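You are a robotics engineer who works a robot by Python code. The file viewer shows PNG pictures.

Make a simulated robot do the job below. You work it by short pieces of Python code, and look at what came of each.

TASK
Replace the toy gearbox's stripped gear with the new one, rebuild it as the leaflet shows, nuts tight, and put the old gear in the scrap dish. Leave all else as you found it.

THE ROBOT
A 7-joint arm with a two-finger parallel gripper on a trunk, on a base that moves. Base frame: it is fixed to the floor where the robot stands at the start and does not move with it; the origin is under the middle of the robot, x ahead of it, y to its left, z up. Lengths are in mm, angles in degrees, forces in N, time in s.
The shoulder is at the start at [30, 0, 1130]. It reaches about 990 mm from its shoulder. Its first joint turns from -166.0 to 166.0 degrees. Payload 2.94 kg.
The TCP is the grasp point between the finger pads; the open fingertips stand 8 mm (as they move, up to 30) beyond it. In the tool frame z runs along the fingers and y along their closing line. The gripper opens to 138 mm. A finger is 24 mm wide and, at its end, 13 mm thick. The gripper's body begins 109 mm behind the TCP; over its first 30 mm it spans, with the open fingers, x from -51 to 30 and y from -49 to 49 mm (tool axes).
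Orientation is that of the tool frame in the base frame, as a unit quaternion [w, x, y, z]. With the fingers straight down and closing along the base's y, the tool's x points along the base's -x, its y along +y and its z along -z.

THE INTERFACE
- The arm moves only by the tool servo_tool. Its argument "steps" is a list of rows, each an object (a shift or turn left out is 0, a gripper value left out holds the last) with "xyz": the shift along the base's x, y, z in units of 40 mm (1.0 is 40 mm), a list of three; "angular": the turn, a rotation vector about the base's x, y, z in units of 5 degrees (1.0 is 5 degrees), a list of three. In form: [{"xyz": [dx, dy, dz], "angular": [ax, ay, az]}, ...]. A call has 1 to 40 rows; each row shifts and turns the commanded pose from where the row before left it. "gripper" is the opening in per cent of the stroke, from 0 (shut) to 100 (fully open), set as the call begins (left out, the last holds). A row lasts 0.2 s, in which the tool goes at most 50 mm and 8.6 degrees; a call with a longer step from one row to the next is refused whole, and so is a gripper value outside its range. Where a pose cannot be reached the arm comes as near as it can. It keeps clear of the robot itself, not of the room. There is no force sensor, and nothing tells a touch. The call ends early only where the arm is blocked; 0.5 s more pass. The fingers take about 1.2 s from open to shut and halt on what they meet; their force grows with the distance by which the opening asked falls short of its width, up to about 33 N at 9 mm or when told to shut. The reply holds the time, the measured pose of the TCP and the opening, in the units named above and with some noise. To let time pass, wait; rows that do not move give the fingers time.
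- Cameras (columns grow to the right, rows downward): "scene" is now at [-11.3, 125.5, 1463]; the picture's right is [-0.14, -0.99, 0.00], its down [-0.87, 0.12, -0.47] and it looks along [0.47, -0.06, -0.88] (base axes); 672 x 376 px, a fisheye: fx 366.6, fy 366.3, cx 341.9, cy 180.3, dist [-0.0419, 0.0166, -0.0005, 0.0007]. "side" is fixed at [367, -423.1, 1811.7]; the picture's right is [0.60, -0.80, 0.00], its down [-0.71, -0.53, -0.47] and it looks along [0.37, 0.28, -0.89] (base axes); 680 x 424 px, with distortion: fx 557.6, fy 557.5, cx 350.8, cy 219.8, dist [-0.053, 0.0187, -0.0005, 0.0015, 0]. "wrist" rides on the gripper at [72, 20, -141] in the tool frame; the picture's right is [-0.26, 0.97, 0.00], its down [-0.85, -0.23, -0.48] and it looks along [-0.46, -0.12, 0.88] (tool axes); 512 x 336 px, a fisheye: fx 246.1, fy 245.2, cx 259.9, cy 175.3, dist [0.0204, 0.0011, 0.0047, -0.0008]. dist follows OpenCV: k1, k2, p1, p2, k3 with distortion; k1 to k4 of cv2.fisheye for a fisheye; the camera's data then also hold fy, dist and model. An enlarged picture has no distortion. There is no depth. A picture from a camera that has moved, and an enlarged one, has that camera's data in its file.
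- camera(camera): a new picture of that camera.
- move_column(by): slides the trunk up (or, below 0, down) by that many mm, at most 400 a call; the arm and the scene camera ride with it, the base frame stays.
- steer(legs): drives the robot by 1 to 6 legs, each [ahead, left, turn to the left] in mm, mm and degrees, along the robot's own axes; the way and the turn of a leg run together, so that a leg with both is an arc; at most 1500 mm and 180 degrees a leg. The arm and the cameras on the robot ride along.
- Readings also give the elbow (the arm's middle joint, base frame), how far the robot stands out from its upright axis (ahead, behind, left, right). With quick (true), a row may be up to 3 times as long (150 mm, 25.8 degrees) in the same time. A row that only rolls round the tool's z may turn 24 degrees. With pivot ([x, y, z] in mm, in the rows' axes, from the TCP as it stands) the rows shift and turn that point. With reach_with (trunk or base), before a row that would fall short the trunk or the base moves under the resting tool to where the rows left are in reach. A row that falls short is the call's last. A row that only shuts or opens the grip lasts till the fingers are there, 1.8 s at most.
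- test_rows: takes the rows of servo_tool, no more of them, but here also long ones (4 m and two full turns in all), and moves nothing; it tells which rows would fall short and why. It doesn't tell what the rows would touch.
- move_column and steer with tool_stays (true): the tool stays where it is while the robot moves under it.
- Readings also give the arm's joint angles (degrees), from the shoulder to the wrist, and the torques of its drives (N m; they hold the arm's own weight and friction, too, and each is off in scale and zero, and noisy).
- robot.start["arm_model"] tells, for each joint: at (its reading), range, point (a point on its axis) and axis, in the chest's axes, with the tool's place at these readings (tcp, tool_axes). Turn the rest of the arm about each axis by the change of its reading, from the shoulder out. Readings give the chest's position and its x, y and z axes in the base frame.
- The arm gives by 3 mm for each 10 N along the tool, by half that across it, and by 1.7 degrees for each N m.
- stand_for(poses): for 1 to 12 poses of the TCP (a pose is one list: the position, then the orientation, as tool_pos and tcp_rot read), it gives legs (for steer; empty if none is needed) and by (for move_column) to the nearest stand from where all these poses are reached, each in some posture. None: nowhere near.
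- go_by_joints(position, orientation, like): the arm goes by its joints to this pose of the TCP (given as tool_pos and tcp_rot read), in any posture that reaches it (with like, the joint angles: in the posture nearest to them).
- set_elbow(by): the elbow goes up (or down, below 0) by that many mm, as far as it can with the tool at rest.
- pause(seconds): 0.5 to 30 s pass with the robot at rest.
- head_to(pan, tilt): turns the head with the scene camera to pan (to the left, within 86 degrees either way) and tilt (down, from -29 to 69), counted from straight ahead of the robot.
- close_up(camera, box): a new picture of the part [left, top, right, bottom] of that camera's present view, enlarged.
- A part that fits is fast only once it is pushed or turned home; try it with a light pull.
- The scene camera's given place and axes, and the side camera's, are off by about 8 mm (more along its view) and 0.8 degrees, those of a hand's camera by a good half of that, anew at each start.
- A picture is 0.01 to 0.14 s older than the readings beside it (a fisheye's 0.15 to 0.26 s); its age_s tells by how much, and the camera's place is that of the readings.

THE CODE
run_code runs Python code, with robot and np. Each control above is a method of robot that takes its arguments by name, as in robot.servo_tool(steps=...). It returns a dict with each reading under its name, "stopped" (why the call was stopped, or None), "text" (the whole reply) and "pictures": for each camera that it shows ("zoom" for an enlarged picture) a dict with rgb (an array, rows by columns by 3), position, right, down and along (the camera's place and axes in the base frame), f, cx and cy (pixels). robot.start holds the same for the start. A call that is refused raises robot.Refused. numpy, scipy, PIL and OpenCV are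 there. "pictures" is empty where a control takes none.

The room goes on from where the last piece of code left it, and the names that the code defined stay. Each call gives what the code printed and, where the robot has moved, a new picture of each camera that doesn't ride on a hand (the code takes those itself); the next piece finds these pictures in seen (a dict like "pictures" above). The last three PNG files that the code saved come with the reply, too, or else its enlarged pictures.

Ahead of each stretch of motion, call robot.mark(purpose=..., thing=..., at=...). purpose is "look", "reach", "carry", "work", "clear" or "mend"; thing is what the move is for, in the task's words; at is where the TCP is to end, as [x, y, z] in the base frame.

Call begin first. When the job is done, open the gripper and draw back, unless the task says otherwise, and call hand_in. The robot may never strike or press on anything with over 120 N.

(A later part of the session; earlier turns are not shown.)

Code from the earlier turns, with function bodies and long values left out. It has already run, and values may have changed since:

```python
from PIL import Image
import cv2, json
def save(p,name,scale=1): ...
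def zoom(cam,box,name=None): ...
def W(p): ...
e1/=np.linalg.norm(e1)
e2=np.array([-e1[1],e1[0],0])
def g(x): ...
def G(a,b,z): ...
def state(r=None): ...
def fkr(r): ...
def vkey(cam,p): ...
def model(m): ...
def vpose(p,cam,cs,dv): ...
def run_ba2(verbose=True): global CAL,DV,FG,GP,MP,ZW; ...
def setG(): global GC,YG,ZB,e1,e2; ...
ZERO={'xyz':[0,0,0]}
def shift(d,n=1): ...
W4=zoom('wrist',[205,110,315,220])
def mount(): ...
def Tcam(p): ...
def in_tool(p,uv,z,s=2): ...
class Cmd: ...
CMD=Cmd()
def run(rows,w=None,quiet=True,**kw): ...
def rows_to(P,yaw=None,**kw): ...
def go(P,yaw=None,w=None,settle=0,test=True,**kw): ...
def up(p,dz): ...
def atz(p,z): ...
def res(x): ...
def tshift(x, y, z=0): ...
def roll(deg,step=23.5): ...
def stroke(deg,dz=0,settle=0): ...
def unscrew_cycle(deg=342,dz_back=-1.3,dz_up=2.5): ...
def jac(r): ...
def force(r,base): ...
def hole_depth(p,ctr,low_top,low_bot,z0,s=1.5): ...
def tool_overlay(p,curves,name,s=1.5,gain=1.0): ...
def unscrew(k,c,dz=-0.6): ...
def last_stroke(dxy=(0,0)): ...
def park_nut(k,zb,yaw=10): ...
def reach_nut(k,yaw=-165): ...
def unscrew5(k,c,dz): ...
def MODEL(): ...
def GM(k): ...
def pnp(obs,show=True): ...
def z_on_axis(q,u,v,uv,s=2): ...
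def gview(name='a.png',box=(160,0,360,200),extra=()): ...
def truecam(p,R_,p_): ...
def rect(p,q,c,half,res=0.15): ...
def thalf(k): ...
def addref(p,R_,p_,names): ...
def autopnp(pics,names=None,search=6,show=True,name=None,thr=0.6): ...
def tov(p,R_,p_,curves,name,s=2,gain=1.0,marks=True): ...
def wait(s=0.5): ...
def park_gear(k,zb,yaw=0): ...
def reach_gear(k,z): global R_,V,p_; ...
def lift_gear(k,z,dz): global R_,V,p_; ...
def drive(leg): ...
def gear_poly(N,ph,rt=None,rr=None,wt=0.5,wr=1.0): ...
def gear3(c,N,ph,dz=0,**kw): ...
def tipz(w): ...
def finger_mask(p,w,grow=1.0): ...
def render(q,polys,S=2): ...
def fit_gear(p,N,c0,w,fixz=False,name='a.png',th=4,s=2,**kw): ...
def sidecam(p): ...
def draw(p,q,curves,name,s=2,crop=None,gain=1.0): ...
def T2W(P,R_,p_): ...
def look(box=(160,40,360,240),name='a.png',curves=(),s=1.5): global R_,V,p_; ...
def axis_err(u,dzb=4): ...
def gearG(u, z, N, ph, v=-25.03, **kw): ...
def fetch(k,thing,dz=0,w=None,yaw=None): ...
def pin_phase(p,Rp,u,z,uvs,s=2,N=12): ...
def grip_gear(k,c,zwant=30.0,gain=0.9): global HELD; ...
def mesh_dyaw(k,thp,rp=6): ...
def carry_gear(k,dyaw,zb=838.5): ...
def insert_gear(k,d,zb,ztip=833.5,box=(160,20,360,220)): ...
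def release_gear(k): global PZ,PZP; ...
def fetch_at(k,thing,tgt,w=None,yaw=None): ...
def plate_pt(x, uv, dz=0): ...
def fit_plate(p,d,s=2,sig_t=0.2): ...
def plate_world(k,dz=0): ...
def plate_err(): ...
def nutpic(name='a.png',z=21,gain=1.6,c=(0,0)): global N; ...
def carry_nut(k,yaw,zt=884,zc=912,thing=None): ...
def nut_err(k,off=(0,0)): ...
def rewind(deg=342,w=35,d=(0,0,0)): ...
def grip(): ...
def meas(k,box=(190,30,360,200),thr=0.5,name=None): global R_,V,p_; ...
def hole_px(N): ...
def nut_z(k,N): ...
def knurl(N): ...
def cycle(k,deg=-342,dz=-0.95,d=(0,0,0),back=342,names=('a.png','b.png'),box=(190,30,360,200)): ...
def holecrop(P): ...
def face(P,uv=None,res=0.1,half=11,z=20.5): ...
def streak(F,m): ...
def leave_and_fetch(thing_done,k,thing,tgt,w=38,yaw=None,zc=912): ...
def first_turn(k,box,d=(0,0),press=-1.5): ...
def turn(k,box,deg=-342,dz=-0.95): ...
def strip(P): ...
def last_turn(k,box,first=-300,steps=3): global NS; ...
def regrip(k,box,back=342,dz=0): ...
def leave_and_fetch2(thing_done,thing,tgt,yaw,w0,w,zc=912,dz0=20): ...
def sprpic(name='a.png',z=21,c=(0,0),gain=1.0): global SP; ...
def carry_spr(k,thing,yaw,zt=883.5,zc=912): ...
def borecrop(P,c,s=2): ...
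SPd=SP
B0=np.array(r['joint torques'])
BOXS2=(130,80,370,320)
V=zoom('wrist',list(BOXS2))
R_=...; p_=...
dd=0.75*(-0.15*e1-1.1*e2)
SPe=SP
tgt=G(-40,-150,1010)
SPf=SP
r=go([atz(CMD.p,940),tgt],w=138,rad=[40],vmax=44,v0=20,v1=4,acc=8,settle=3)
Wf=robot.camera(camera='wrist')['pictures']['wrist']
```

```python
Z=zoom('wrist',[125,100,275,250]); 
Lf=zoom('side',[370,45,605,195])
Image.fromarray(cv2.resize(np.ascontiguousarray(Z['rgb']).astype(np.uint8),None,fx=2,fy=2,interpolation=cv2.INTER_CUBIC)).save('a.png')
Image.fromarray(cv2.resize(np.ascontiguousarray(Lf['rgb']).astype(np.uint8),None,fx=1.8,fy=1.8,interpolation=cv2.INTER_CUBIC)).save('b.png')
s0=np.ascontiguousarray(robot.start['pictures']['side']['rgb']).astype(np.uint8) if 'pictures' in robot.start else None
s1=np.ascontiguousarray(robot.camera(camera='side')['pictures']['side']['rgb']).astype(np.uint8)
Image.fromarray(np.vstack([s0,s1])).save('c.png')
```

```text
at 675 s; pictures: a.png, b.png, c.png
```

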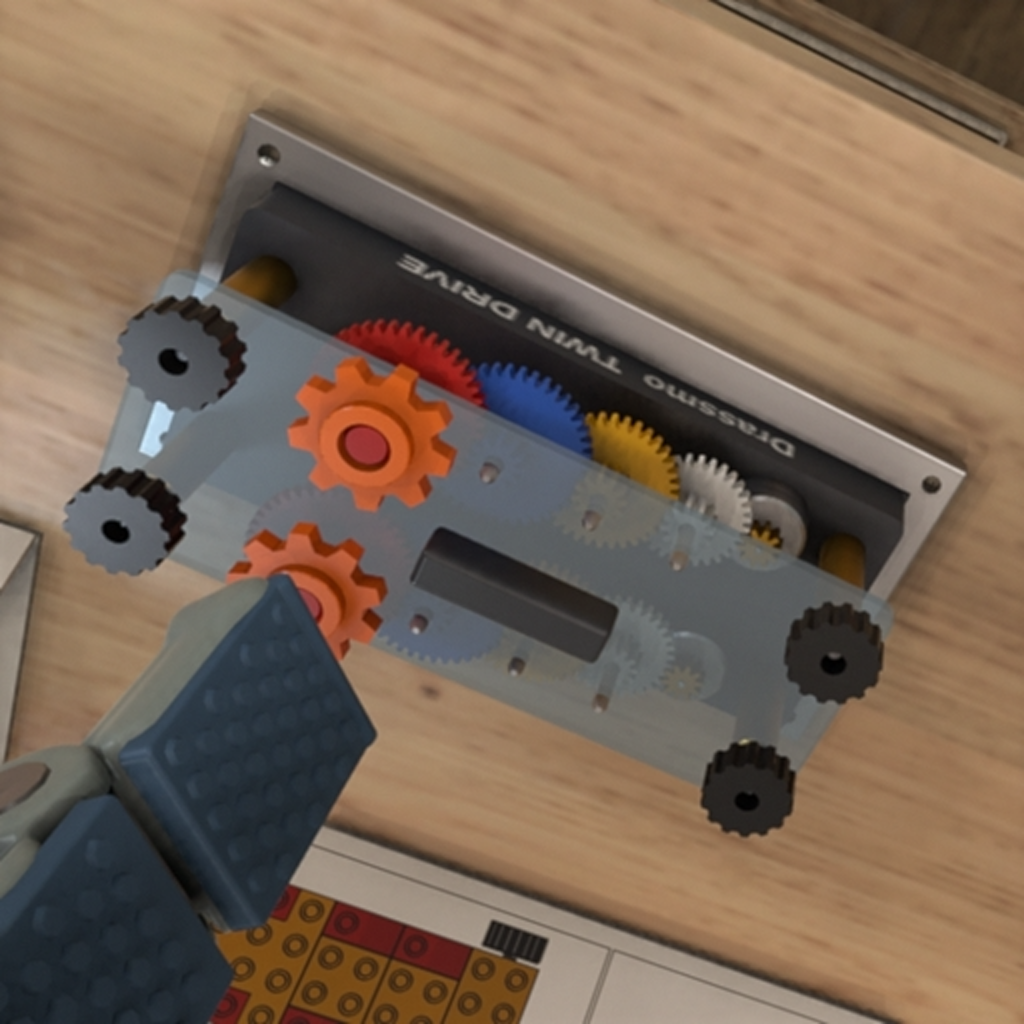

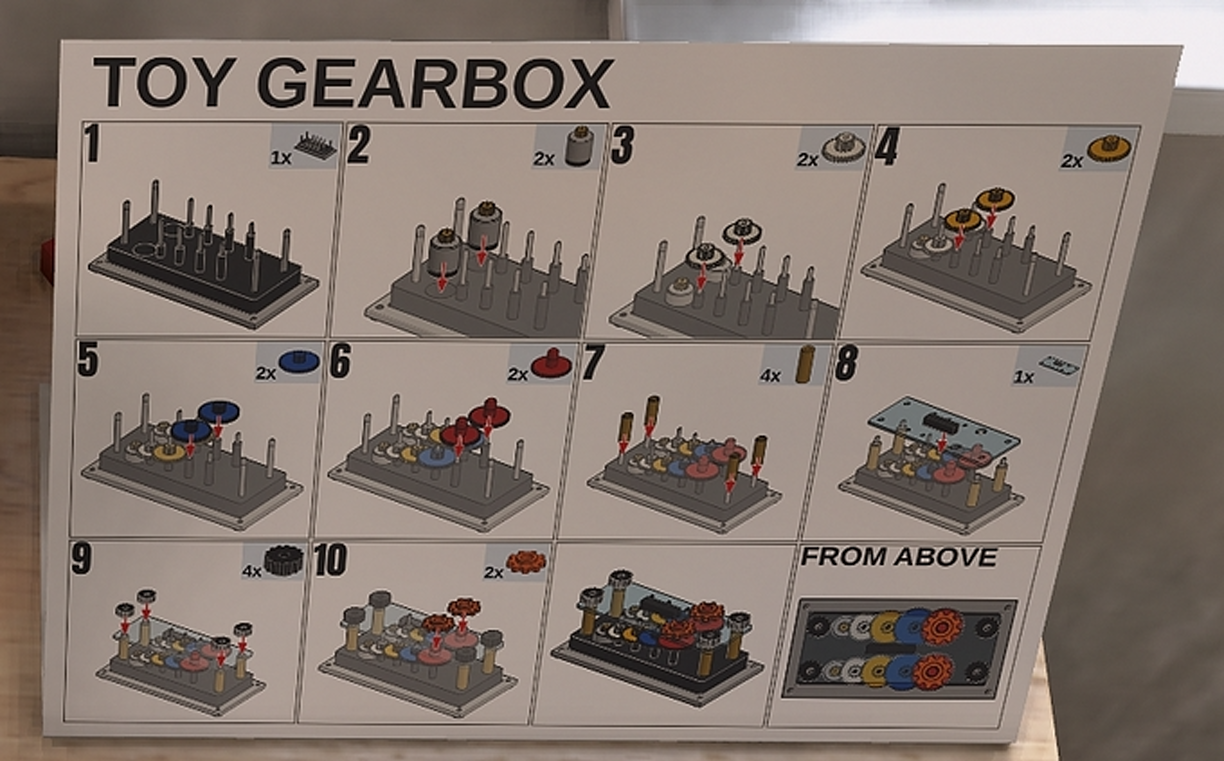

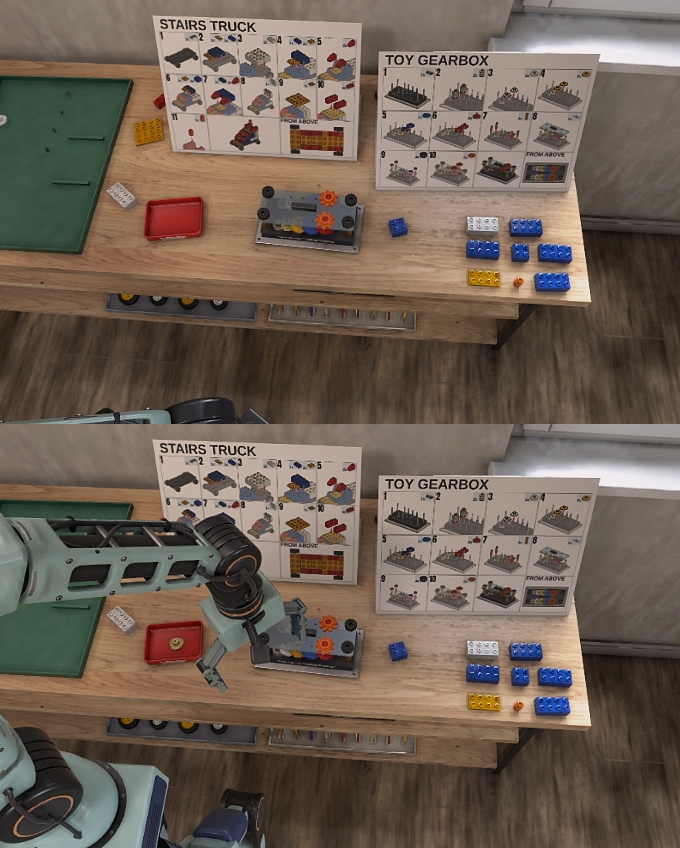

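Request:
hand_in()

```text
Handed in.
```

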